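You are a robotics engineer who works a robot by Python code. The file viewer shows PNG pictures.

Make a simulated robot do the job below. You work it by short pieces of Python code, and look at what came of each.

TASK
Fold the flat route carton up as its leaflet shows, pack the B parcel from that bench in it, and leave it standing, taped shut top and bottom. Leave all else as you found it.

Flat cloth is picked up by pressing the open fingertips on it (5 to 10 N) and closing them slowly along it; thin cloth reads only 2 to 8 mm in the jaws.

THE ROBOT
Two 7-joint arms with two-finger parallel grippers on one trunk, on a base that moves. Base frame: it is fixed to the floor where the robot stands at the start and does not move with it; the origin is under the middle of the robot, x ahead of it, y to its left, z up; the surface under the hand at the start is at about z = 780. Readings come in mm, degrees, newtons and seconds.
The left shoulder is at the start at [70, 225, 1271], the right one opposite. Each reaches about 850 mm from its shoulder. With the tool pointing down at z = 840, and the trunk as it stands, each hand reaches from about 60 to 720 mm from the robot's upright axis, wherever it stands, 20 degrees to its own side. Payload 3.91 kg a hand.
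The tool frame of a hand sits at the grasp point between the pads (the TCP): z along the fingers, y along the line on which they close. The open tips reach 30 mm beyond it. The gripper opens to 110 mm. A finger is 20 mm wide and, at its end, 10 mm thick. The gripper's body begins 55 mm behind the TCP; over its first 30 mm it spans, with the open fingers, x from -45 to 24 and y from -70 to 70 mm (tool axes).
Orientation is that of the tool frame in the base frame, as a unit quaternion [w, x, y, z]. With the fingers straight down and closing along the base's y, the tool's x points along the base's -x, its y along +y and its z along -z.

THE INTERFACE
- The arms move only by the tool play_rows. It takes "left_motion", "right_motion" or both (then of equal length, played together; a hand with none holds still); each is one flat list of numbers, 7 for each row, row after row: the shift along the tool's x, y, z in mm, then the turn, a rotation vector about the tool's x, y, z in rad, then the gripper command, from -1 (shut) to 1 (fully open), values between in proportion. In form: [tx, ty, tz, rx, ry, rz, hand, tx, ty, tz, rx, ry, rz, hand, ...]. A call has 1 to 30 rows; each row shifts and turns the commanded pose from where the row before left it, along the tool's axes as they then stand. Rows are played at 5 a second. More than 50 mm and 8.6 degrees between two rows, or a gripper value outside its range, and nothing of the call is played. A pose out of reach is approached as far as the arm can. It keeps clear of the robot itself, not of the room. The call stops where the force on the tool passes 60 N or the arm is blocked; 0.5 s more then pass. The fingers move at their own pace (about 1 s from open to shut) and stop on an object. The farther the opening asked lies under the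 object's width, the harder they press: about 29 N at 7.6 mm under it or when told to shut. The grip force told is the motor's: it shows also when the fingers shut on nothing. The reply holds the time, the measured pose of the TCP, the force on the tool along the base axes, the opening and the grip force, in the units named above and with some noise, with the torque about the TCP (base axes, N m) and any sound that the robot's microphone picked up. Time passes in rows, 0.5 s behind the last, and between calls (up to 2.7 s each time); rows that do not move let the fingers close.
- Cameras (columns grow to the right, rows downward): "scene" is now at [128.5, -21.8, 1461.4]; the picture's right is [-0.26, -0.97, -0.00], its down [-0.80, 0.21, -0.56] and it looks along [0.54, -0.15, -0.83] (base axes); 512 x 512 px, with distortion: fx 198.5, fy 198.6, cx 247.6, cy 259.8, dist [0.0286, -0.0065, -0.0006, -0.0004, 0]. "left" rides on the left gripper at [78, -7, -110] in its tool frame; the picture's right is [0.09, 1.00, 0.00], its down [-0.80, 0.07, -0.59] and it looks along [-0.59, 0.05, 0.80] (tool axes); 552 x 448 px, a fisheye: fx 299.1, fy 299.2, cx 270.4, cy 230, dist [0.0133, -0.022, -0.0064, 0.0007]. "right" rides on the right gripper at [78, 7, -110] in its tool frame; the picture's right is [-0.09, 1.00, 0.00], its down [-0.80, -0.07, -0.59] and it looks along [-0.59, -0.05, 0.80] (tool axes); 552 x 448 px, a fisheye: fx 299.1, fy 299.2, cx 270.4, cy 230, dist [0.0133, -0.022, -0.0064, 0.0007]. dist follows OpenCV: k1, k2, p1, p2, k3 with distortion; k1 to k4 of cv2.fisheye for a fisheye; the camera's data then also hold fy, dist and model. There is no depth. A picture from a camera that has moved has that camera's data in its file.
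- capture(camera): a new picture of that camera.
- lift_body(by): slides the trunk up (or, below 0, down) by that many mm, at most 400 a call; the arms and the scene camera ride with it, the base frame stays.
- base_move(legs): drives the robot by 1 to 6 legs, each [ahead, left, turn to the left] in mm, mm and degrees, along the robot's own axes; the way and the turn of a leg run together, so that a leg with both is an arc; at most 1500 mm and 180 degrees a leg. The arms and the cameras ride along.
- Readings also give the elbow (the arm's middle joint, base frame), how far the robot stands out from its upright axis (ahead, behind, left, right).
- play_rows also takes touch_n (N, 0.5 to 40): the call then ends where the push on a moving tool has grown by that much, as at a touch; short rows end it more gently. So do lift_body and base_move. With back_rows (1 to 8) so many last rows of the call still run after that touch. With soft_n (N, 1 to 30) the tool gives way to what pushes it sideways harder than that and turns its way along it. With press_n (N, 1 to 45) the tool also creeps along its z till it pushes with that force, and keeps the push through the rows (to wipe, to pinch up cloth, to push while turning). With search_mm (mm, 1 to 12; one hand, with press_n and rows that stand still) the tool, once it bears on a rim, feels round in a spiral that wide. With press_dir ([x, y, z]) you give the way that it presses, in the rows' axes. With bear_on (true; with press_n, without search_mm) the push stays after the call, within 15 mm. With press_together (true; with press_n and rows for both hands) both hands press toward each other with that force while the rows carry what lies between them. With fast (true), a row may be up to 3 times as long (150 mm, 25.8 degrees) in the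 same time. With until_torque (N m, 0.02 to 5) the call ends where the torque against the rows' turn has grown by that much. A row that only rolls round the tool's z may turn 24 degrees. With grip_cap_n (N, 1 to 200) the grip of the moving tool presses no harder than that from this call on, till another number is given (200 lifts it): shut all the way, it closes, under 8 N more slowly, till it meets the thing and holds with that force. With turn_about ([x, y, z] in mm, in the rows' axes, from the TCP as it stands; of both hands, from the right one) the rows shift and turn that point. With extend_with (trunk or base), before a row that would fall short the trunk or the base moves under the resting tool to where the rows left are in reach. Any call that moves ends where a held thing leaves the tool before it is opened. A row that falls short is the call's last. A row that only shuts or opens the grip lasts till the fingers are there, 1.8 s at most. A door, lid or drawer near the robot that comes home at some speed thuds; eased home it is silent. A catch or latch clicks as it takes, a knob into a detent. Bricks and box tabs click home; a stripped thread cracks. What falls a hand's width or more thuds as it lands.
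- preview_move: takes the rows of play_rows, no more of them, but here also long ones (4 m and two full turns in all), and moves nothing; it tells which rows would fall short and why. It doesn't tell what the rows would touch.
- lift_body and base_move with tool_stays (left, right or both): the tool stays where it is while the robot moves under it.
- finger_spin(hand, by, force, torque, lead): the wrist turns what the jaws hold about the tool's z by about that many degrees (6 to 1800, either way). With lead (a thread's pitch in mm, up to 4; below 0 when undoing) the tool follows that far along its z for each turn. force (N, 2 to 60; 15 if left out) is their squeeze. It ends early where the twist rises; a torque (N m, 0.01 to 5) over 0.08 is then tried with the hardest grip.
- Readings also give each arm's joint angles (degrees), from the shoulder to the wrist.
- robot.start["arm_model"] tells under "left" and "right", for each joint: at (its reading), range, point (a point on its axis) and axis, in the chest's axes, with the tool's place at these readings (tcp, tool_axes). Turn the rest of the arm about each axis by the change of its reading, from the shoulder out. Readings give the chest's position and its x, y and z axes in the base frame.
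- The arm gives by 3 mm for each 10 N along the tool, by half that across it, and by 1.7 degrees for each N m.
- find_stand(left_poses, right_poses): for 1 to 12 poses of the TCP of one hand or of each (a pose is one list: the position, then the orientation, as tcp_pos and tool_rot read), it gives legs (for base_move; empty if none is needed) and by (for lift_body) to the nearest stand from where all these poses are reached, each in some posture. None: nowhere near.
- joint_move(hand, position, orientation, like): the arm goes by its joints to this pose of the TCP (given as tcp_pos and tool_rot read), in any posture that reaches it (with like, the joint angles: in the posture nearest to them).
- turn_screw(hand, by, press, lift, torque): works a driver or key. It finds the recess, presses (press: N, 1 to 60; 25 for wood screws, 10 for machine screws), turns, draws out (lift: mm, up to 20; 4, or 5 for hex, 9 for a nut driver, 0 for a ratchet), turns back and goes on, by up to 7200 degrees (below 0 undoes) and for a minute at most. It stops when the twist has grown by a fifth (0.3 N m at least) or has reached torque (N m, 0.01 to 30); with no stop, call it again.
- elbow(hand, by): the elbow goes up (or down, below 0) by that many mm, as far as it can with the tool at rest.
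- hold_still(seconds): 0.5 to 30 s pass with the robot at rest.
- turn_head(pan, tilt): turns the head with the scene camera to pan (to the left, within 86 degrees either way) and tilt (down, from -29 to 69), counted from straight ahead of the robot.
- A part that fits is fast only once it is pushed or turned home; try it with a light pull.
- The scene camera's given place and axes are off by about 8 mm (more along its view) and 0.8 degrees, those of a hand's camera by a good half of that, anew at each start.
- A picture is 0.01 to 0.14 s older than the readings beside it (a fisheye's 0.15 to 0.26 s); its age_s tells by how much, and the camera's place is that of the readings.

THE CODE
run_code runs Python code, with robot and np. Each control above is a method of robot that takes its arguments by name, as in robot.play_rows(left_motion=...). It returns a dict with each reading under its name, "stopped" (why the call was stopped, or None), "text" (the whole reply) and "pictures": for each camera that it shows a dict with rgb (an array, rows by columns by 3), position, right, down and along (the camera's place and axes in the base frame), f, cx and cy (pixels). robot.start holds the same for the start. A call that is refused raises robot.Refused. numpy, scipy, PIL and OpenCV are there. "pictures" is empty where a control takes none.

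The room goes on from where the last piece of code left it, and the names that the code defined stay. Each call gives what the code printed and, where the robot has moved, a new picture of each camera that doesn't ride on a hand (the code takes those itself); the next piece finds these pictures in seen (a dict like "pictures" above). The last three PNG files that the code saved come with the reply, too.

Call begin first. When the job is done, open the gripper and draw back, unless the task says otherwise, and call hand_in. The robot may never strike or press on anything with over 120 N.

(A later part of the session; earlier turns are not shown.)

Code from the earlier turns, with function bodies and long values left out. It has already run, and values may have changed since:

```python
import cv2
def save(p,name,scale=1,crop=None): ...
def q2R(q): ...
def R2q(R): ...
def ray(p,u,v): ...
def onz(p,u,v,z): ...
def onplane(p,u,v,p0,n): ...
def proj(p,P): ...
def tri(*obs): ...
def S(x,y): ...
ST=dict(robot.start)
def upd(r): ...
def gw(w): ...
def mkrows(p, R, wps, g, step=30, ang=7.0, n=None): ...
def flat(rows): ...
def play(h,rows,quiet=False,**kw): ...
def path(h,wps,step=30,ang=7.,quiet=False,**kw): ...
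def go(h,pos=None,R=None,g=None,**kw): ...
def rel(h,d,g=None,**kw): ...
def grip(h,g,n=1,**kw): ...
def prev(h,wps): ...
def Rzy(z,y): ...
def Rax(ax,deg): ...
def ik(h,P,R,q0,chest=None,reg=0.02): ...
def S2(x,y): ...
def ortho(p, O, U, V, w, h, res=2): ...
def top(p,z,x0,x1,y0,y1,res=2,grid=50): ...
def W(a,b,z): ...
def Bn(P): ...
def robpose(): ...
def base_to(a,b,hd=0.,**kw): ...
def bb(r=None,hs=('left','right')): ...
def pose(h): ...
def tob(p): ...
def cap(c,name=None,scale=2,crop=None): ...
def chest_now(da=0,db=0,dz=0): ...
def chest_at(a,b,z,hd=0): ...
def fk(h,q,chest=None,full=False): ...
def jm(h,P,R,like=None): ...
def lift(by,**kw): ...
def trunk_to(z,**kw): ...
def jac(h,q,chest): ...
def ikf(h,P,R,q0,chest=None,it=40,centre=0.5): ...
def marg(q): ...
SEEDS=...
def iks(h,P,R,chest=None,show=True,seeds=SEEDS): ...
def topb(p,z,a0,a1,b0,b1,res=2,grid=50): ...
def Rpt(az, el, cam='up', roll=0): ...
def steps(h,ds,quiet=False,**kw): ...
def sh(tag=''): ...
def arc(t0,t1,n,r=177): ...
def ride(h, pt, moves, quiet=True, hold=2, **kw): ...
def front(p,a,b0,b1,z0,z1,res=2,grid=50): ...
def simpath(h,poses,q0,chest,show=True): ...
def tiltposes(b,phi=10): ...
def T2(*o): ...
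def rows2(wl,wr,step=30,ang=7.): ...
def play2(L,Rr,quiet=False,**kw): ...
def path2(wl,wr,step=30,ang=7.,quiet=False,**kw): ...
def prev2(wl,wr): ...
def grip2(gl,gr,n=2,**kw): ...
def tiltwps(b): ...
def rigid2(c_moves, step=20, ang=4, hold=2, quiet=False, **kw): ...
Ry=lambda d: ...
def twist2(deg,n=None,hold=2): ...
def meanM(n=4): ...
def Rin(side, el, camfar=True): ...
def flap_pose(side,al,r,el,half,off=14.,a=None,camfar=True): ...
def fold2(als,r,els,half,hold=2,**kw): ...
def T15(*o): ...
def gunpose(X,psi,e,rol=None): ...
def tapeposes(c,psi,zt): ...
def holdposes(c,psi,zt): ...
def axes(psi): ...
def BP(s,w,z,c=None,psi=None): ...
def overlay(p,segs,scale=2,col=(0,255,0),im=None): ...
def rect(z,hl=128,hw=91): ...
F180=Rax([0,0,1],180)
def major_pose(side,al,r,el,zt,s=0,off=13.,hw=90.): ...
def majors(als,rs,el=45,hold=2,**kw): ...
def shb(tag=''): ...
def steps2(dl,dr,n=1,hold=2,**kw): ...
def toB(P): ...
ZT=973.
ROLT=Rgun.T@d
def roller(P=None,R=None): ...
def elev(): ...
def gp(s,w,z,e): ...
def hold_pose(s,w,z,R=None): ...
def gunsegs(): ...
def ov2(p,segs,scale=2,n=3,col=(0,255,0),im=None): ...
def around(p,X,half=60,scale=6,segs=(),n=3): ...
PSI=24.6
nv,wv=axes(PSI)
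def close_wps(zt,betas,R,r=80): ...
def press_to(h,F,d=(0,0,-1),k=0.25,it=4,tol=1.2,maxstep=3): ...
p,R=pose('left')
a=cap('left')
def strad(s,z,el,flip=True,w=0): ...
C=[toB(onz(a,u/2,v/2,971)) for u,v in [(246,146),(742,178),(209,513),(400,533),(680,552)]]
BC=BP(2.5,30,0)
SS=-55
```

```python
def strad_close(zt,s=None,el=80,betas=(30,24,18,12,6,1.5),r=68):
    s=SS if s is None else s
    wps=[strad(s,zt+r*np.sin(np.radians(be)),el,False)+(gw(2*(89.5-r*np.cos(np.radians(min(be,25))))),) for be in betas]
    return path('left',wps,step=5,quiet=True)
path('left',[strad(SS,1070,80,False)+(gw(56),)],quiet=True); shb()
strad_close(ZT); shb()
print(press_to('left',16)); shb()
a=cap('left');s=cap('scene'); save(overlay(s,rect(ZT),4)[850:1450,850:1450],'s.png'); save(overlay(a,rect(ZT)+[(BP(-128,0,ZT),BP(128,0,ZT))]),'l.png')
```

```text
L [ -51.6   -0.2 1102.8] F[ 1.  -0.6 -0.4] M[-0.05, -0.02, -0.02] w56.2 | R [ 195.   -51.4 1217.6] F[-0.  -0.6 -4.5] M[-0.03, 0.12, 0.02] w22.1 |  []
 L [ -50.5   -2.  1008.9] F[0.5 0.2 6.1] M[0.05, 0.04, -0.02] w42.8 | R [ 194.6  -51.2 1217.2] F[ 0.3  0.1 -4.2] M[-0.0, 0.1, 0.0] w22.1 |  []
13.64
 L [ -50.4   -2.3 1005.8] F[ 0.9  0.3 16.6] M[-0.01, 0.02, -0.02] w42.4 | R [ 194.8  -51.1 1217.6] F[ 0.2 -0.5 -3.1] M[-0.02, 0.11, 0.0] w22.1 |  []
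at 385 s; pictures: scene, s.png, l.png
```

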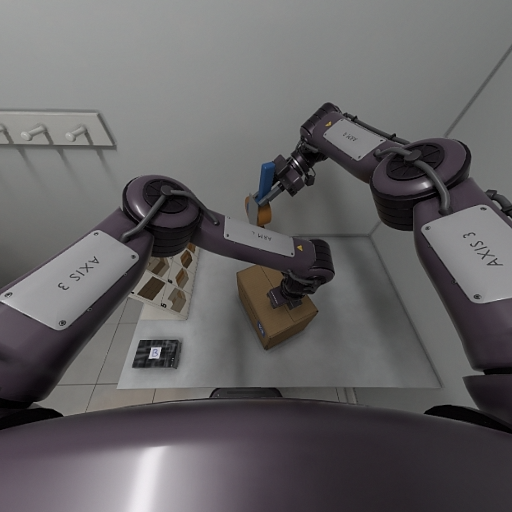

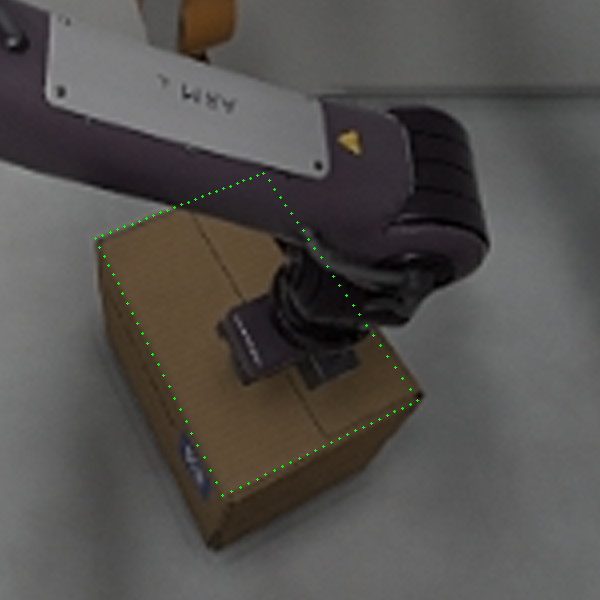

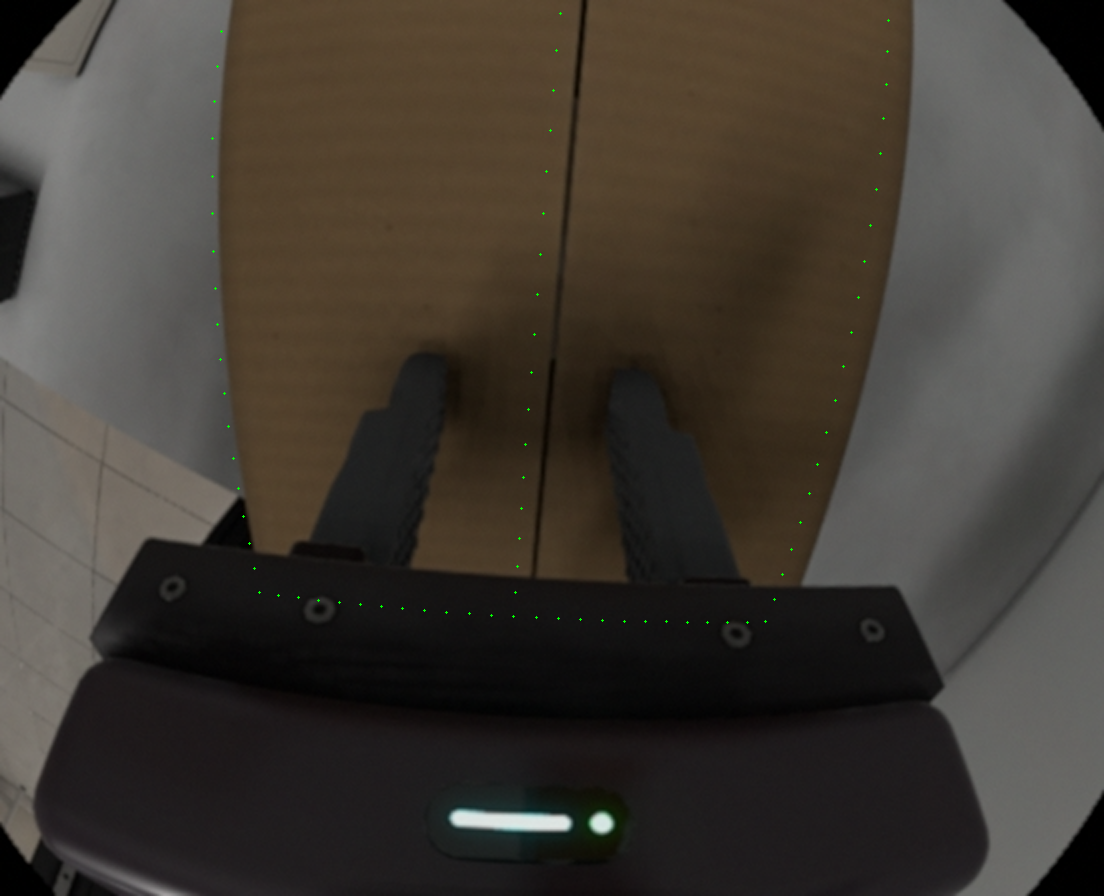

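```python
BC=BP(0,-8,0)
def shg(tag=''):
    n,w=axes(PSI); M=np.stack([n,w,[0,0,1.]]); F=M@Bn(ST.get('right_mean force',ST['right_force']) if 'right_mean force' in ST['text'] else ST['right_force'])+[0,0,4.2]
    FL=M@Bn(ST['left_mean force'] if 'left_mean force' in ST['text'] else ST['left_force'])
    print(tag,'roller',toB(roller()),'e',round(elev(),1),'F',F,'M',np.round(M@Bn(ST['right_moment']),2).tolist(),'w',ST['right_grip_width'],'| L',toB(pose('left')[0]),FL,(ST['stopped'] or '')[:60],[l for l in ST['text'].split('\n') if l.split(':')[0] not in robot.start and 'mean force' not in l and 'joints allow' not in l and 'stops so far' not in l and not l.startswith('stopped')])
path('right',[gp(165,0,1020,85),gp(156,0,ZT-47,85)],step=15,quiet=True); shg()
def gmove(ds,dz,de=0,dw=0,n=None,hold=2,**kw):
    n=n or max(1,int(np.ceil(np.hypot(ds,dz)/5)),int(np.ceil(abs(de)/3)))
    nv,wv=axes(PSI)
    return ride('right',ROLT,[((nv*ds+wv*dw+[0,0,dz])/n,Rax(wv,de/n))]*n,hold=hold,**kw)
for i in range(6):
    gmove(-4,0); shg()
    if Bn(ST['right_mean force'])@axes(PSI)[0]>4.5: break
s=cap('scene'); save(ov2(s,gunsegs(),4)[700:1450,800:1450],'s.png')
```

```text
roller [155.4  -0.4 926.9] e 85.0 F [0.4 0.3 0.4] M [-0.01, 0.11, 0.0] w 22.1 | L [ -50.4    5.7 1005.8] [ 0.5  0.8 15.4]  []
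 roller [153.4   0.3 926.5] e 84.9 F [-0.   0.2  0.2] M [-0.03, 0.1, -0.02] w 22.1 | L [ -50.4    5.7 1005.8] [ 1.  -0.  15.7]  []
 roller [149.4  -0.9 924.9] e 84.9 F [-0.8 -0.2  0.1] M [0.01, 0.11, 0.01] w 22.1 | L [ -50.4    5.7 1005.8] [ 0.4  0.  15.4]  []
 roller [144.9  -1.  926.8] e 84.9 F [-0.3 -0.3  0.3] M [0.0, 0.09, 0.01] w 22.1 | L [ -50.4    5.7 1005.8] [ 0.7  0.2 15.6]  []
 roller [140.2  -0.  927. ] e 84.9 F [0.  0.3 0.7] M [0.02, 0.12, 0.0] w 22.1 | L [ -50.4    5.7 1005.8] [ 1.2  0.2 15.6]  []
 roller [136.7  -1.2 925.7] e 84.8 F [-0.3  0.6 -0.1] M [-0.05, 0.06, 0.01] w 22.1 | L [ -50.4    5.7 1005.8] [ 0.5  0.5 15.7]  []
 roller [137.9  -1.6 926.3] e 84.1 F [1.8 0.  0.1] M [0.02, -0.27, 0.04] w 22.1 | L [ -50.4    5.7 1005.8] [ 0.1  0.3 15.8]  []
at 392 s; pictures: scene, s.png
```

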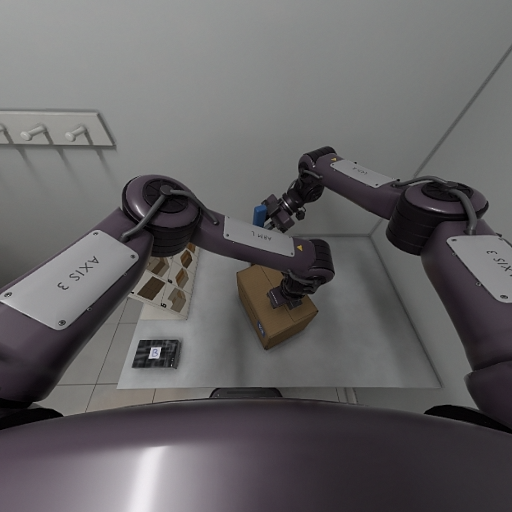

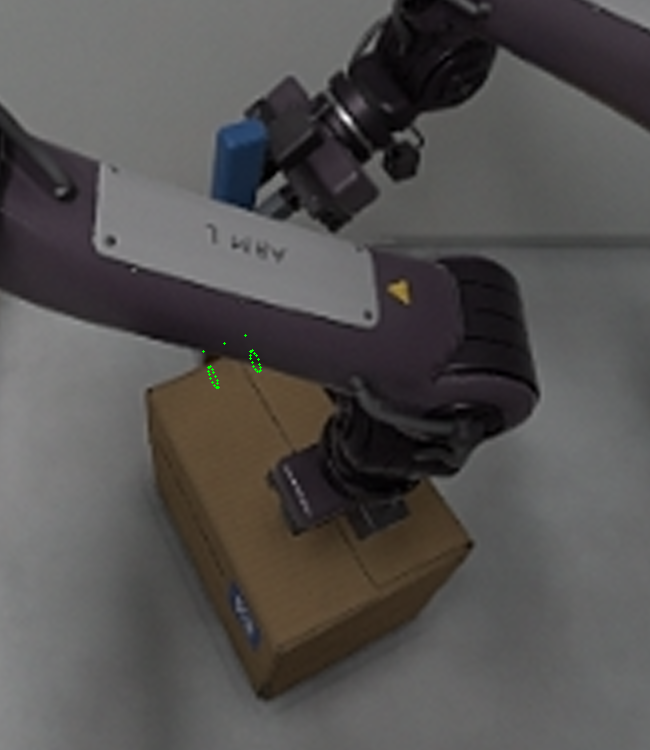

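```python
gmove(-3,0); shg()
gmove(-3,0); shg()
gmove(0,15); shg()
gmove(0,20); shg()
b=cap('right','r.png',1.5)
```

```text
roller [137.1  -1.2 926.4] e 83.6 F [3.6 0.3 0.3] M [0.01, -0.55, 0.01] w 22.1 | L [ -50.4    5.7 1005.8] [ 0.  -0.1 15.7]  []
 roller [136.5  -0.3 927.8] e 83.2 F [4.5 0.4 0.1] M [-0.03, -0.8, 0.07] w 22.1 | L [ -50.4    5.7 1005.8] [ 0.5 -0.7 15.5]  ['heard: rip']
 roller [137.    1.2 942.2] e 83.2 F [ 4.4 -0.1  0.1] M [0.01, -0.81, 0.05] w 22.1 | L [ -50.4    5.7 1005.8] [-0.2 -0.3 15.7]  []
 roller [136.1  -0.7 961.2] e 83.2 F [ 4.  -0.1  0.1] M [-0.02, -0.76, 0.04] w 22.1 | L [ -50.5    5.8 1005.8] [ 0.2 -0.1 15.7]  ['heard: rip']
at 396 s; pictures: scene, r.png
```

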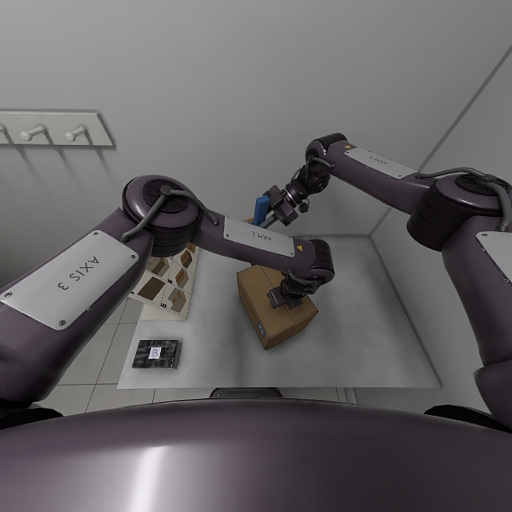

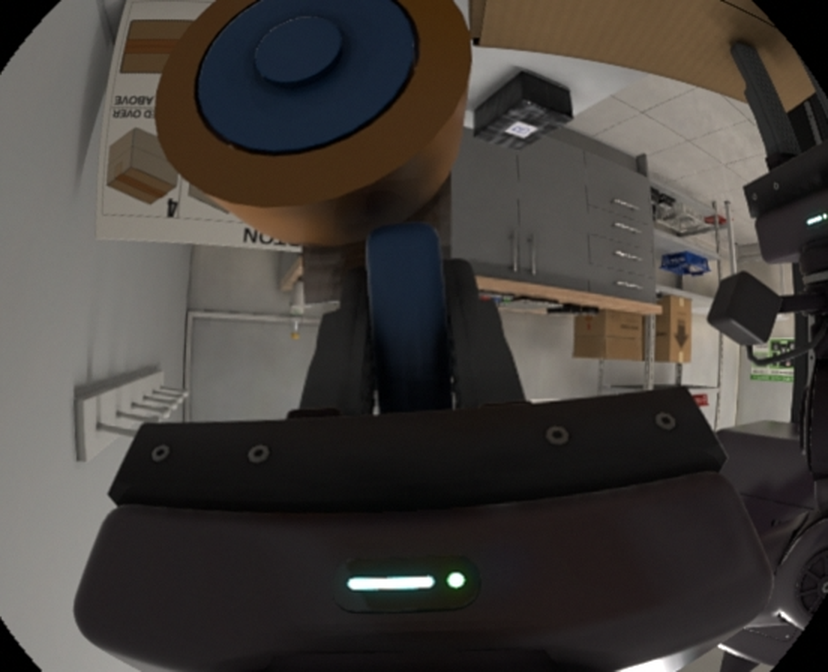

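```python
gmove(0,10); shg()
gmove(-1,5); shg()
gmove(-3,4); shg()
gmove(-4,2); shg()
gmove(-6,1); shg()
gmove(-10,0); shg()
```

```text
roller [135.4  -1.3 973.4] e 83.5 F [ 3.6 -0.1  1.4] M [-0.02, -0.58, 0.03] w 22.1 | L [ -50.5    5.8 1005.8] [ 0.1 -0.  15.3]  []
 roller [131.8  -0.6 977.3] e 84.1 F [ 2.9 -0.2  1.4] M [-0.01, -0.43, 0.04] w 22.1 | L [ -50.5    5.8 1005.8] [ 0.3 -0.4 16. ]  ['heard: rip']
 roller [129.    0.5 982.1] e 84.1 F [2.4 0.2 2.5] M [-0.04, -0.37, 0.02] w 22.1 | L [ -50.5    5.8 1005.8] [ 0.9  0.2 15.8]  []
 roller [120.5  -1.3 984.7] e 84.9 F [1.1 0.5 5. ] M [0.0, 0.04, -0.02] w 22.1 | L [ -50.5    5.8 1005.8] [ 1.1 -0.1 15.3]  []
 roller [112.9  -0.2 984.5] e 85.1 F [0.2 0.  4.1] M [-0.08, 0.11, 0.0] w 22.1 | L [ -50.5    5.8 1005.8] [ 0.7  0.  15.6]  []
 roller [103.3  -1.5 984.6] e 85.0 F [ 0.1 -0.1  2.7] M [-0.04, 0.16, 0.0] w 22.1 | L [ -50.5    5.8 1005.8] [ 1.6 -0.4 16.2]  []
at 401 s; pictures: scene
```

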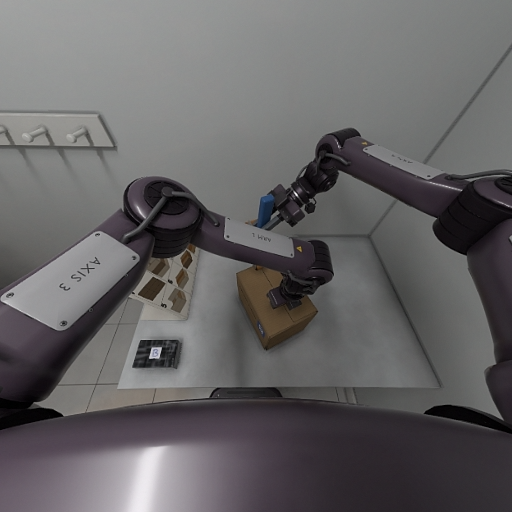

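```python
gmove(0,-1.5); shg()
gmove(-10,0); shg()
gmove(-10,-0.3); shg()
```

```text
roller [103.2  -1.8 984.5] e 85.0 F [ 0.3 -0.5  5. ] M [-0.04, 0.11, 0.01] w 22.1 | L [ -50.5    5.8 1005.8] [ 0.9 -0.2 16.1]  []
 roller [ 93.2   0.2 984.1] e 84.9 F [0.5 0.2 7.1] M [0.05, 0.08, 0.03] w 22.1 | L [ -50.5    5.8 1005.8] [ 1.3 -0.1 15.3]  ['heard: rip']
 roller [ 84.4  -2.  984.6] e 84.8 F [0.6 0.2 8.2] M [-0.08, 0.05, -0.03] w 22.1 | L [ -50.5    5.8 1005.8] [ 1.4  0.  15.2]  []
at 404 s; pictures: scene
```

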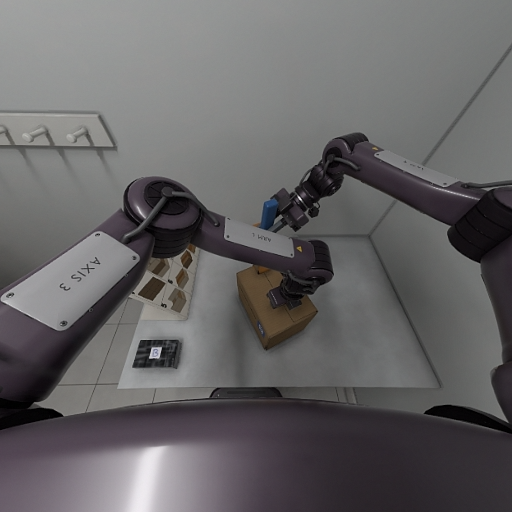

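```python
steps('left',[(0,0,2)]*4+[(0,0,0)]*2,True); shg()
Rside=Rpt(PSI-90,38)
p,R=pose('left')
path('left',[(p+[0,0,50]-nv*10,None),hold_pose(-50,70,1040,Rpt(PSI-60,60)),hold_pose(10,75,1020,Rside)+(gw(90),)],step=20,quiet=True); shg()
a=cap('left','l.png',2); s=cap('scene','s.png',5,(210,200,340,360))
```

```text
roller [ 84.6  -1.6 984.7] e 84.8 F [ 1.1 -0.1  8.1] M [0.02, 0.08, 0.01] w 22.1 | L [ -50.1    7.7 1007.7] [-0.  -0.2 -0.1]  []
 roller [ 84.4   0.3 984.6] e 84.9 F [ 0.7  0.  11. ] M [0.01, 0.12, 0.02] w 22.1 | L [  10.    92.  1046.5] [ 0.5 -0.8  0.7]  []
at 410 s; pictures: scene, l.png, s.png
```

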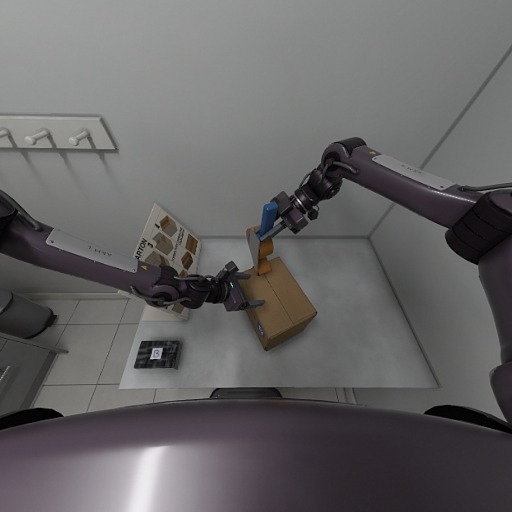

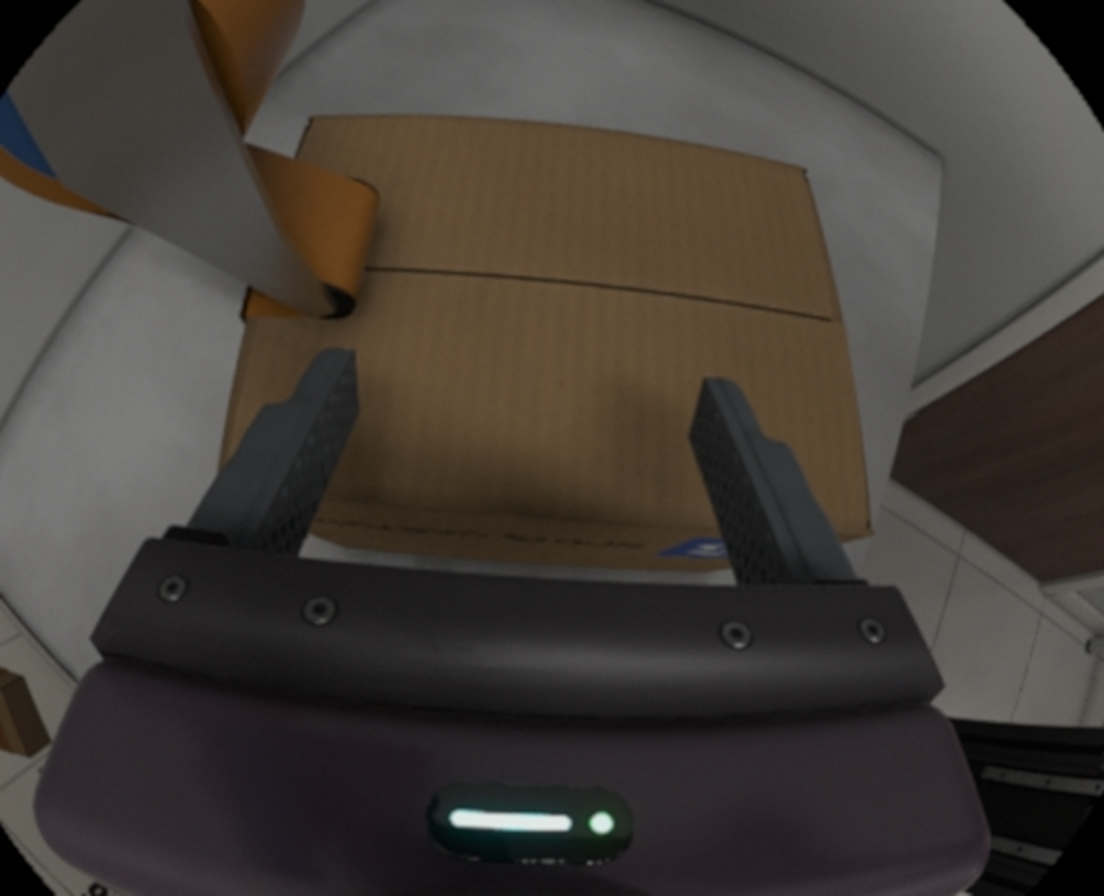

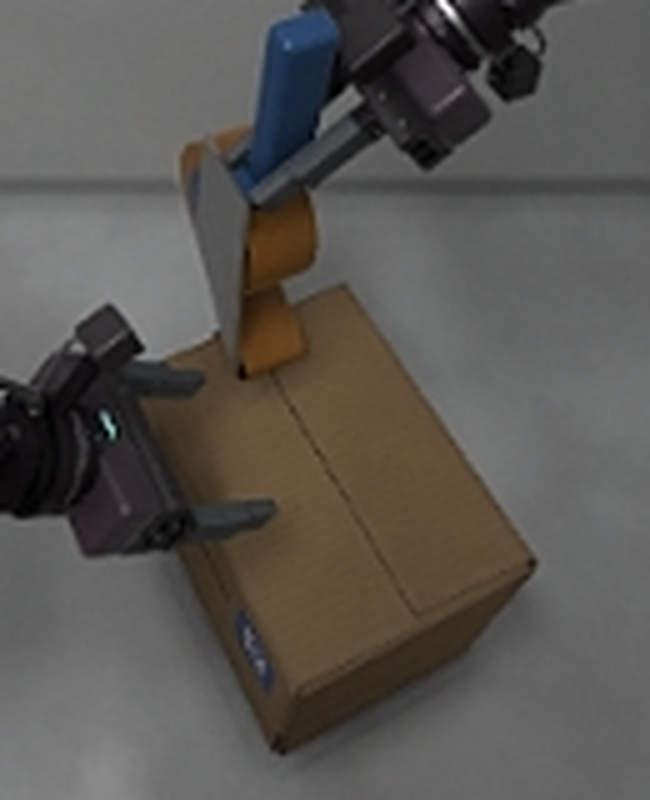

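```python
print('seam',[toB(onz(a,u/2,v/2,973)) for u,v in [(370,268),(600,286),(832,320)]])
print('tape edge',[toB(onz(a,u/2,v/2,973)) for u,v in [(245,318),(300,316)]])
print('corners',[toB(onz(a,u/2,v/2,971)) for u,v in [(310,118),(805,169),(871,535)]])
path('left',[hold_pose(-10,64,985,Rside)],step=10,quiet=True)
go('left',*hold_pose(-10,64,970,Rside),step=2,touch_n=4,quiet=True); print(press_to('left',13)); shg()
```

```text
seam [array([ 78.9,  -0.1, 973. ]), array([-13.1,   1.2, 973. ]), array([-116.8,    1.6,  973. ])]
tape edge [array([127.8,  24.3, 973. ]), array([103.6,  23. , 973. ])]
corners [array([130.6, -93.8, 971. ]), array([-120.9,  -91.4,  971. ]), array([-126.6,   94.6,  971. ])]
11.62
 roller [ 84.1  -0.3 984.7] e 85.1 F [0.5 0.4 3.4] M [-0.02, 0.13, 0.0] w 22.1 | L [-10.4  80.7 998.9] [-0.4  0.4 12.1]  []
at 418 s; pictures: scene
```

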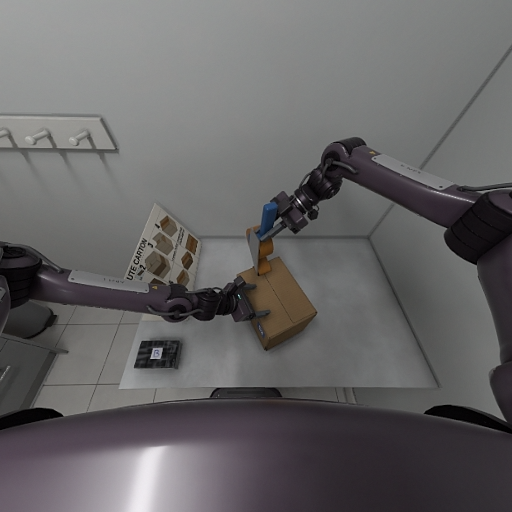

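```python
def Fg():
    n,w=axes(PSI); return np.stack([n,w,[0,0,1.]])@Bn(ST['right_mean force'])+[0,0,4.2]
def kz(e): return 0.3+1.7*np.cos(np.radians(e+10))**2
def roll_top(s_end,e_end,F=7.,step=22,verbose=True):
    s=toB(roller())[0]; n=int(np.ceil((s-s_end)/step)); ds=(s_end-s)/n; de=(e_end-elev())/n
    for i in range(n):
        e=elev(); f=Fg()[2]
        dz=-np.clip(0.8*(F-f)*kz(e),-2,3)-(F-2)*(kz(e+de)-kz(e))*0.8
        gmove(ds,dz,de); 
        if verbose: shg()
        if ST['stopped'] or 'out of reach' in ST['text']: break
gmove(0,-1.2); shg()
roll_top(-20,62)
a=cap('left','l.png',2)
```

```text
roller [ 84.    0.2 984.7] e 85.1 F [0.1 0.1 4.6] M [-0.02, 0.19, 0.01] w 22.1 | L [-10.4  80.7 998.9] [ 0.1  0.  11.2]  []
 roller [ 64.2   0.8 983.5] e 79.9 F [ 0.5 -0.1  7.8] M [0.0, -0.03, -0.02] w 22.1 | L [-10.4  80.5 998.9] [ 0.1  0.  11.1]  ['heard: rip']
 roller [ 42.6   1.2 985.2] e 75.6 F [0.4 0.3 6.7] M [-0.07, -0.0, 0.02] w 22.1 | L [-10.7  79.3 999.4] [-0.   0.3 11.7]  ['heard: rip']
 roller [ 21.    1.1 984.3] e 70.9 F [0.  0.5 6.9] M [-0.06, -0.11, -0.01] w 22.1 | L [-10.9  79.1 999.4] [-0.1 -0.1 11.4]  ['heard: rip']
 roller [  2.2   0.1 985. ] e 65.9 F [ 1. -0.  7.] M [-0.03, -0.27, 0.01] w 22.1 | L [-10.8  79.2 999.4] [ 0.4  0.1 10.9]  ['heard: rip']
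 roller [-17.8   0.4 984.9] e 61.2 F [0.5 0.1 6. ] M [0.0, -0.27, 0.01] w 22.1 | L [-10.8  79.  999.4] [ 0.1 -0.  11.1]  ['heard: rip']
at 426 s; pictures: scene, l.png
```

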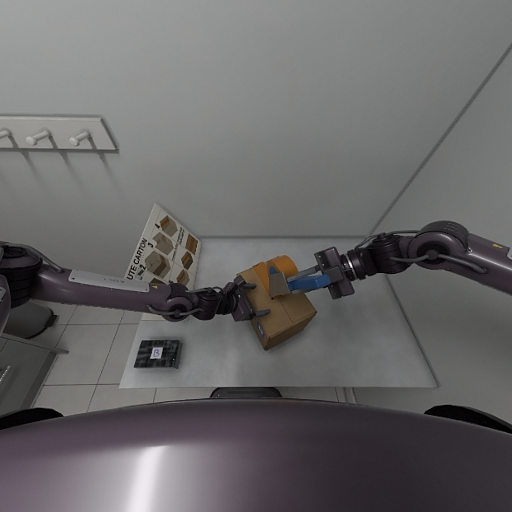

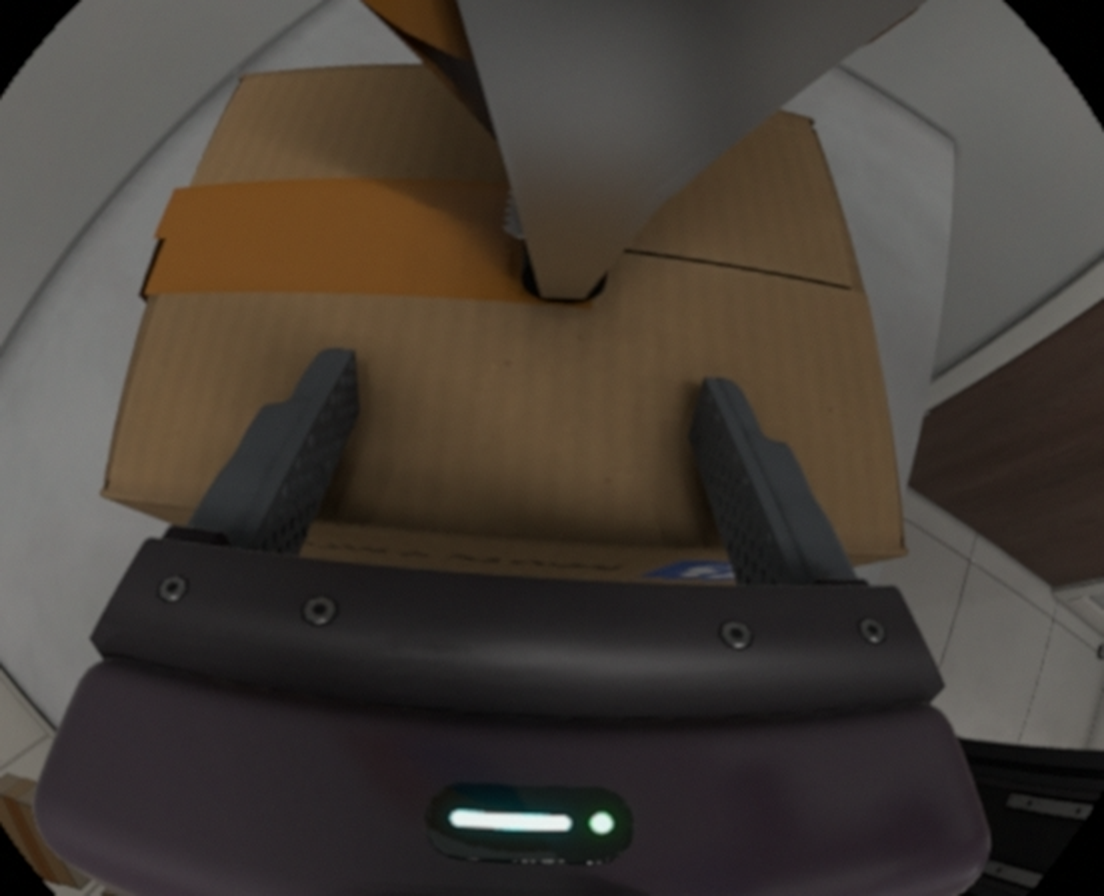

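```python
roll_top(-120,32,step=20)
a=cap('left','l.png',2); bb(hs=('right',))
```

```text
roller [-34.9  -0.4 983.7] e 56.3 F [ 0.2 -0.1  6.6] M [0.01, -0.36, -0.03] w 22.1 | L [-10.9  79.  999.4] [-0.  -0.  11.5]  ['heard: rip']
 roller [-52.4  -1.7 984.4] e 51.2 F [-0.6 -0.4  7. ] M [-0.07, -0.36, -0.02] w 22.1 | L [-10.9  78.9 999.4] [ 0.5 -0.5 11. ]  ['heard: rip']
 roller [-68.2  -0.2 984. ] e 46.1 F [ 0.2 -0.3  5.6] M [-0.04, -0.55, 0.0] w 22.1 | L [-10.8  78.9 999.4] [ 0.   0.1 10.9]  []
 roller [-84.7  -1.3 982. ] e 41.0 F [ 0.3 -0.1  7. ] M [-0.04, -0.69, -0.03] w 22.1 | L [-10.8  78.9 999.4] [-0.1 -0.1 11.7]  ['heard: rip']
 roller [-103.4   -0.2  983.6] e 36.1 F [ 0.1 -0.3  6.3] M [-0.1, -0.7, -0.03] w 22.1 | L [-10.6  78.9 999.4] [ 0. -0. 12.]  ['heard: rip']
 roller [-120.5    0.1  983.8] e 31.3 F [0.6 0.5 6.4] M [0.05, -0.74, 0.01] w 22.1 | L [-10.6  78.9 999.4] [ 0.1 -0.4 11.4]  ['heard: rip']
t=434.0 stop=None
 right: P=[ 173.1 -108.  1115.1] z=[0.15, 0.94, -0.32] y=[-0.47, -0.22, -0.85] F=[-1.1 -0.1  1.6] M=[0.36, -0.66, 0.01] w=22.1 gf=29.5 q=[38, 105, -103, 128, -5, 46, -42] el=[-5, -410, 1480]
  > left_mean force: [0.22, -0.4, 11.38]
  > right_mean force: [0.46, 0.63, 2.22]
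  > heard: rip
  > stops so far: 1
at 434 s; pictures: scene, l.png
```

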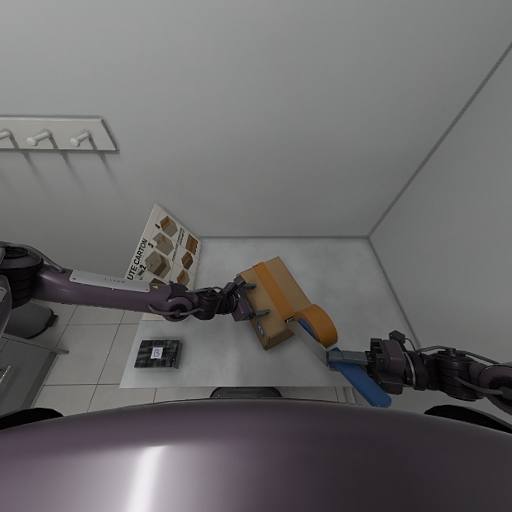

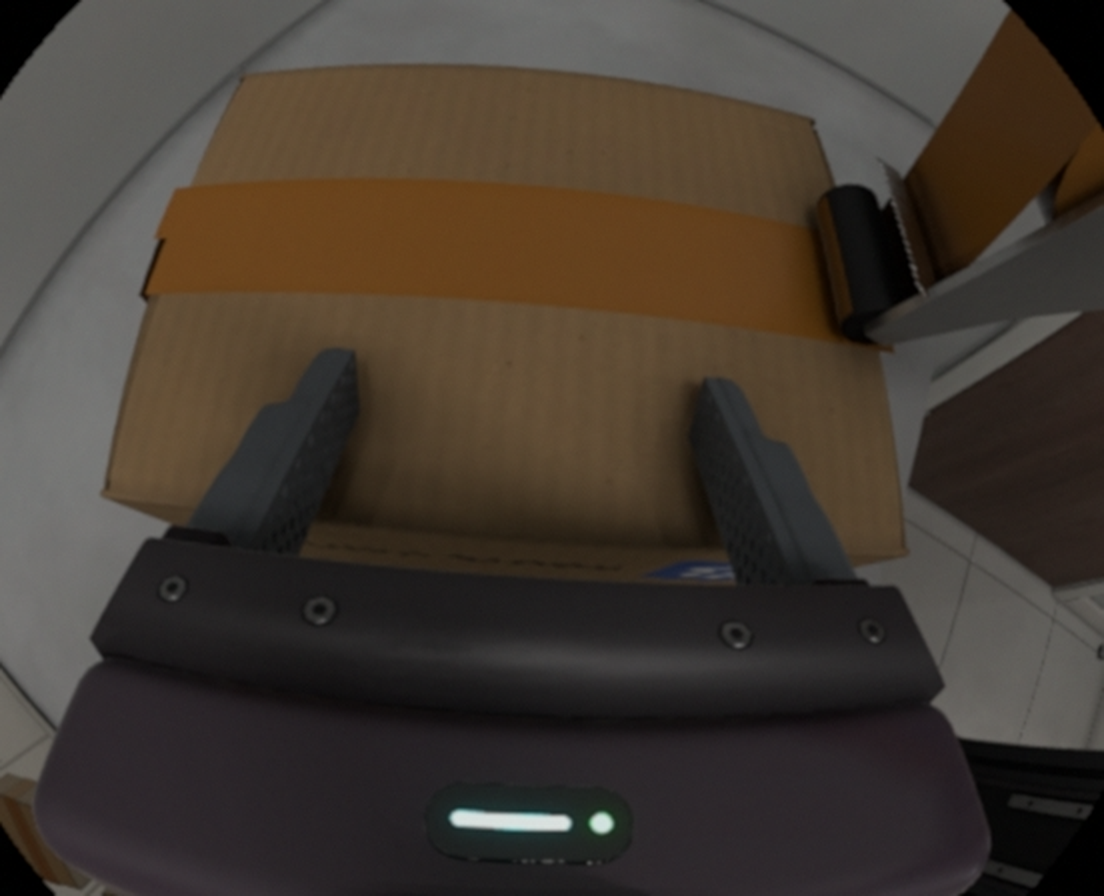

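```python
gmove(-7,0); shg()
gmove(-3,1); shg()
gmove(-1.5,0); shg()
gmove(0,-2); shg()
gmove(0.5,-3); shg()
```

```text
roller [-127.1   -1.3  984. ] e 31.5 F [ 0.6 -0.2  6.6] M [0.06, -0.74, -0.03] w 22.1 | L [-10.6  78.9 999.4] [-0.1 -0.1 11.8]  []
 roller [-134.1    0.7  982.7] e 32.0 F [-1.4  0.1  6.6] M [0.11, -0.4, -0.01] w 22.1 | L [-10.9  78.9 999.4] [-0.  -0.2 11.6]  []
 roller [-139.7    0.5  976.6] e 33.8 F [-3.3  0.3  2. ] M [0.04, 0.46, 0.06] w 22.1 | L [ -10.3   80.2 1000.1] [ 0.2  0.3 11.6]  []
 roller [-139.9   -0.2  975.9] e 33.4 F [-3.9 -0.7  5. ] M [0.08, 0.22, 0.04] w 22.1 | L [ -10.4   80.3 1000.1] [ 0.1 -0.7 10.8]  []
 roller [-139.3    0.5  975.8] e 33.1 F [-8.  -0.5  9.6] M [0.03, 0.04, -0.01] w 22.1 | L [-11.4  79.6 998.7] [-0.  -0.2 10.9]  []
at 438 s; pictures: scene
```

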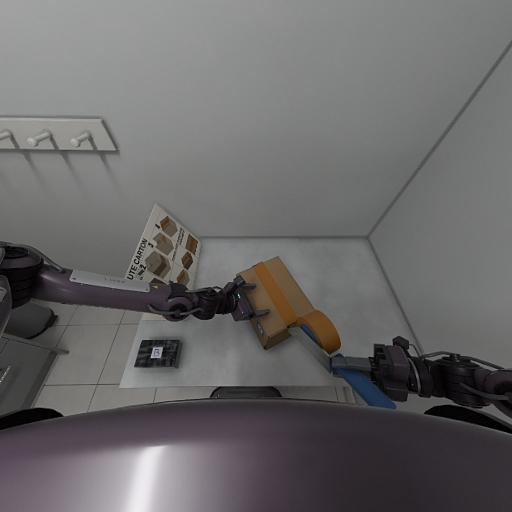

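```python
gmove(-3,0.5); shg()
gmove(-2,-1); shg()
gmove(0,-3); shg()
a=cap('left','l.png',3,(360,60,552,260))
```

```text
roller [-142.5    0.2  971.5] e 33.9 F [-4.2 -0.   3.8] M [-0.02, 0.48, 0.08] w 22.1 | L [ -10.7   79.4 1000.5] [-0.3  0.1 12.2]  ['heard: rip']
 roller [-143.    -1.7  972.1] e 33.8 F [-2.2 -0.3  0.7] M [-0.02, 0.53, 0.02] w 22.1 | L [ -10.6   79.3 1000.5] [-0.1  0.1 12.2]  []
 roller [-143.9   -0.4  968.2] e 33.9 F [-3.2 -0.5  1. ] M [-0.01, 0.65, 0.03] w 22.1 | L [ -10.8   79.3 1000.5] [ 0.1  0.2 11.5]  []
at 440 s; pictures: scene, l.png
```

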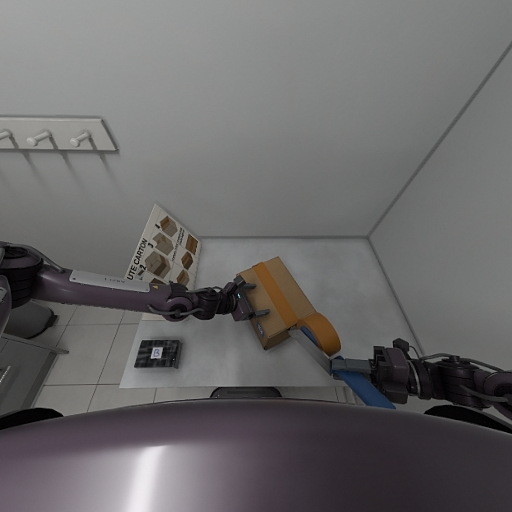

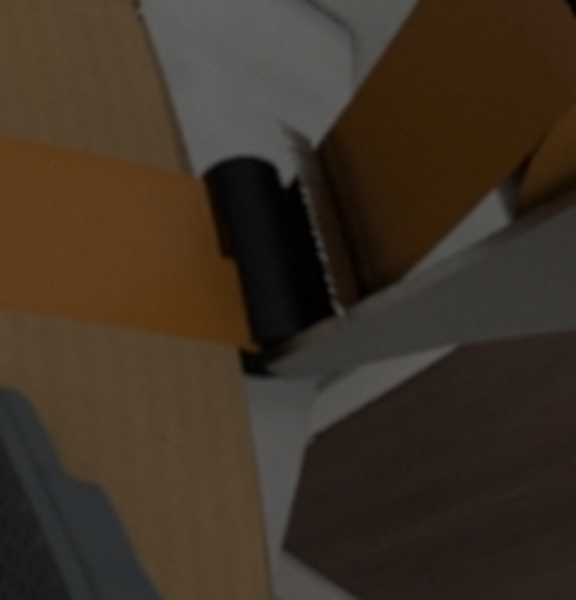

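```python
gmove(2,-2); shg()
def roll_wall(z_end,F=5.,step=12):
    z=toB(roller())[2]; n=int(np.ceil((z-z_end)/step)); dz=(z_end-z)/n
    for i in range(n):
        gmove(np.clip(0.8*(F+Fg()[0]),-2,2),dz); shg()
        if ST['stopped'] or 'out of reach' in ST['text']: break
roll_wall(ZT-55)
s=cap('scene','s.png',6,(230,270,360,390))
```

```text
roller [-143.5   -0.1  965.2] e 34.3 F [-4.2  0.1  0.5] M [0.02, 0.81, 0.05] w 22.1 | L [ -10.8   79.3 1000.5] [ 0.3  0.  11.8]  []
 roller [-142.6    0.   952.5] e 34.4 F [-4.3 -0.4  0. ] M [-0.02, 0.85, 0.05] w 22.1 | L [ -10.7   79.3 1000.5] [-0.   0.5 11.6]  []
 roller [-141.2    0.3  940.1] e 34.4 F [-4.6  0.2  0.9] M [-0.05, 0.89, 0.02] w 22.1 | L [ -10.8   79.3 1000.5] [ 0.1 -0.  11.9]  ['heard: rip']
 roller [-140.    -0.4  930.9] e 34.3 F [-4.4 -0.5  0.3] M [-0.09, 0.87, 0.01] w 22.1 | L [ -10.8   79.2 1000.5] [ 0.1  0.1 11.7]  ['heard: rip']
 roller [-139.7    0.2  917.8] e 34.2 F [-4.6 -0.   0.7] M [-0.02, 0.83, 0.07] w 22.1 | L [ -10.7   79.3 1000.5] [ 0.3 -0.3 11.8]  []
at 445 s; pictures: scene, s.png
```

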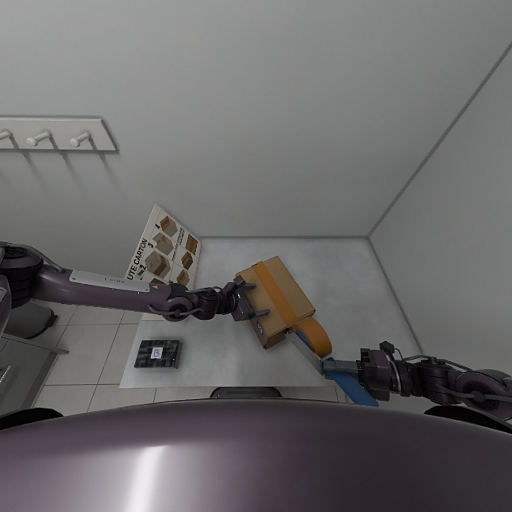

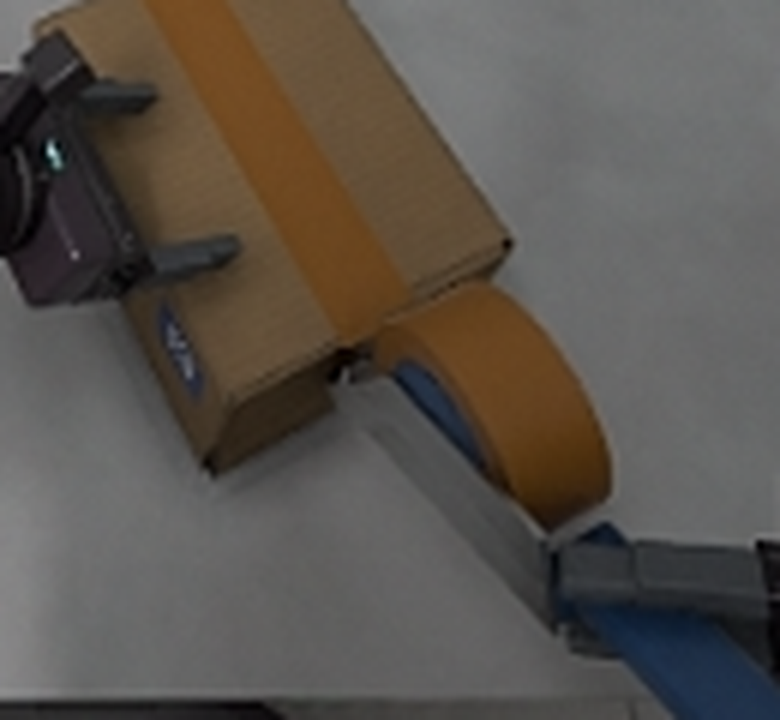

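```python
roll_wall(ZT-65)
for i in range(5):
    gmove(0.3,0,4); shg()
    if 'heard' in ST['text']: break
```

```text
roller [-139.4   -0.4  908.4] e 34.2 F [-3.8 -0.   0. ] M [-0.01, 0.81, 0.04] w 22.1 | L [ -10.8   79.3 1000.5] [ 0.4  0.8 12.3]  []
 roller [-140.2   -0.5  908.2] e 38.3 F [-3.5 -0.1  0.2] M [-0.05, 0.88, 0.06] w 22.1 | L [ -10.6   79.3 1000.5] [-0.1 -0.2 11.5]  []
 roller [-139.    -0.4  907. ] e 42.2 F [-3.8 -0.3  0.2] M [-0.05, 0.93, 0.03] w 22.1 | L [ -10.8   79.2 1000.5] [ 0.2 -0.1 11.8]  []
 roller [-139.7   -1.7  909.4] e 46.3 F [-3.7 -0.1  0.2] M [-0.04, 0.97, 0.08] w 22.1 | L [ -10.7   79.3 1000.5] [-0.  -0.5 11.7]  []
 roller [-137.3   -1.3  910.7] e 49.9 F [-4.5 -0.6  0.9] M [-0.11, 0.82, 0.05] w 22.1 | L [ -10.8   79.2 1000.5] [ 0.3  0.2 11.6]  ['heard: snap']
at 450 s; pictures: scene
```

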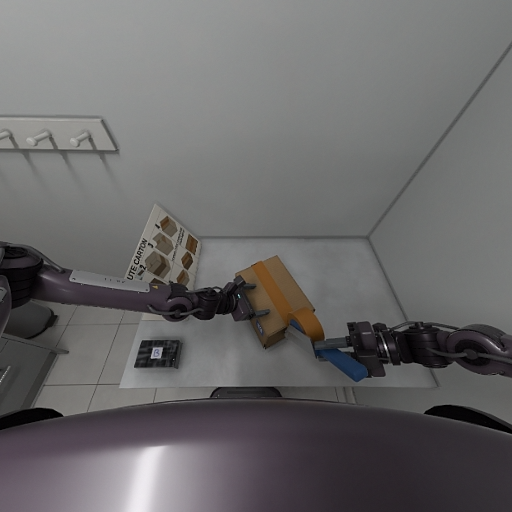

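```python
gmove(-12,0,n=2); shg()
gmove(-25,0); shg()
gmove(-5,30,dw=-110,n=8); shg()
s=cap('scene','s.png',6,(220,240,370,400))
```

```text
roller [-144.8    0.1  912. ] e 48.8 F [-0.1 -0.1  0.1] M [-0.04, 0.26, 0.0] w 22.1 | L [ -10.3   79.4 1000.5] [ 0.1 -0.2 11.7]  []
 roller [-167.5   -1.9  913.1] e 48.6 F [ 0.3  0.  -0. ] M [-0.0, 0.28, -0.01] w 22.1 | L [ -10.5   79.3 1000.5] [-0.   0.1 11.7]  []
 roller [-172.6 -110.7  940.9] e 48.5 F [-0.2 -0.4  0.7] M [-0.02, 0.27, 0.01] w 22.1 | L [ -10.6   79.1 1000.5] [-0.1  0.  11.8]  []
at 455 s; pictures: scene, s.png
```

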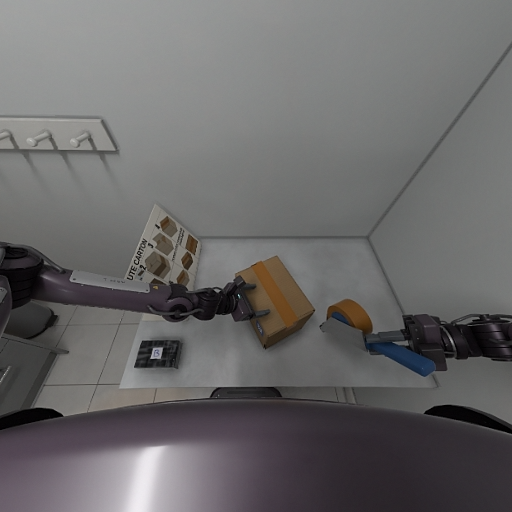

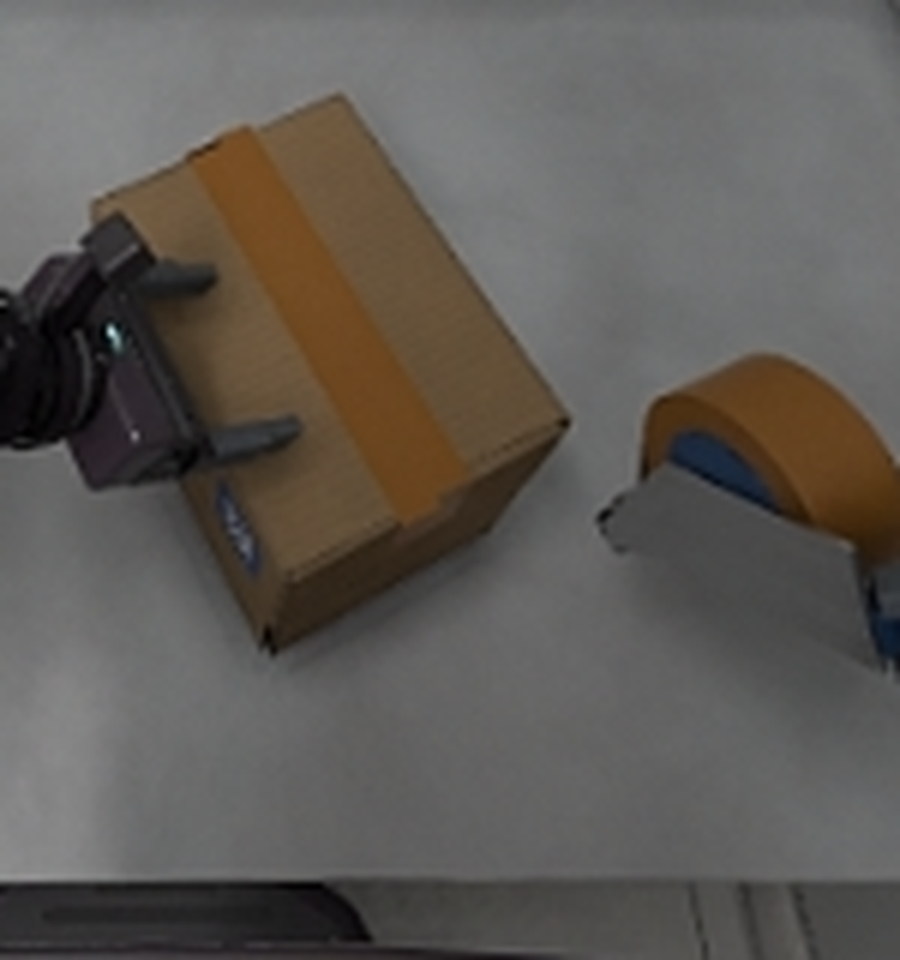

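```python
steps('left',[(0,0,3)]*3+[(0,0,10)]*3,True)
def lookpose(camp,target,az=None,off=18):
    # hand pose, camera up, whose camera sits at camp and sees target 'off' degrees above the picture's middle
    d=np.array(target,float)-camp; el=np.degrees(np.arctan2(-d[2],np.hypot(d[0],d[1]))); az=np.degrees(np.arctan2(d[1],d[0])) if az is None else az
    R=Rpt(az,el+off-36.4); return np.array(camp,float)-R@np.array([78,0,-110.]),R
P1,R1_=lookpose(BP(-260,120,1110),BP(-128,0,930),az=PSI-70,off=22); print(toB(P1))
P2,R2_=lookpose(BP(260,120,1110),BP(128,0,930),az=PSI-115,off=22); print(toB(P2))
prev('left',[hold_pose(-100,130,1040,Rside),(P1,R1_)]); prev('left',[hold_pose(100,130,1040,Rside),(P2,R2_)])
```

```text
[-241.4   68.9  986.6]
[237.   70.7 986.6]
every row is in reach
left hand would fall short: row 2 (row 2: the arm is stretched; short by 4.0 mm and 1.0 degrees; the last pose is in reach with the trunk moved by -150.0 mm; with extend_with the robot looks for a place from which the rows are in reach)
at 457 s; pictures: scene
```

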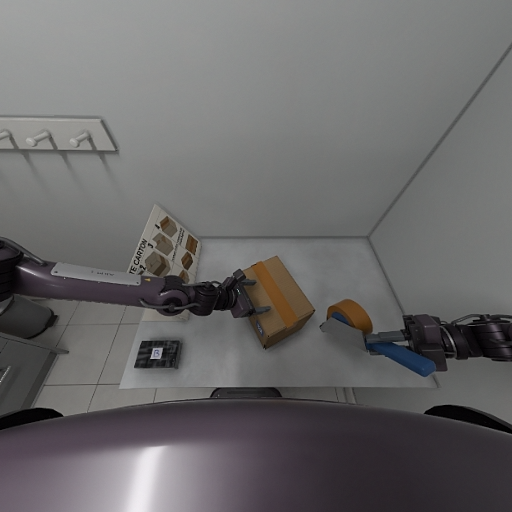

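```python
P1,R1_=lookpose(BP(-225,120,1130),BP(-128,0,930),az=PSI-75,off=22)
path('left',[hold_pose(-100,130,1040,Rside),(P1,R1_)],quiet=True); shb()
a=cap('left','l.png',2)
def wallview(p,end,z0=770,z1=1000,res=3,hl=128):
    n,w=axes(PSI); im=ortho(p,BP(end*hl,-end*110,z1),w*end,(0,0,-1),220,z1-z0,res).copy()
    for z in np.arange(np.ceil(z0/20)*20,z1,20):
        i=int((z1-z)*res); im[i:i+1,::6]=(255,255,0); cv2.putText(im,str(int(z)),(2,i-2),0,.45,(255,255,0),1)
    return im
v1=wallview(a,-1,hl=127)
P2,R2_=lookpose(BP(240,110,1140),BP(128,0,930),az=PSI-110,off=22)
path('left',[hold_pose(-100,130,1060,Rside),hold_pose(100,130,1060,Rside),(P2,R2_)],quiet=True); shb()
a2=cap('left','l2.png',2); save(np.hstack([v1,wallview(a2,1,hl=130)]),'a.png')
```

```text
L [-212.4   85.  1000.4] F[-0.2  0.   0.1] M[-0.03, -0.01, 0.03] w90.2 | R [-276.4 -115.4 1110.2] F[ 0.7 -0.3 -3.7] M[-0.02, 0.28, -0.03] w22.1 |  []
 L [ 225.4   72.7 1012.1] F[ 0.   0.2 -0.7] M[-0.02, 0.0, 0.02] w90.2 | R [-276.7 -116.4 1111.3] F[ 0.4 -0.6 -4.4] M[0.01, 0.26, -0.02] w22.1 |  []
at 464 s; pictures: scene, l.png, l2.png, a.png
```

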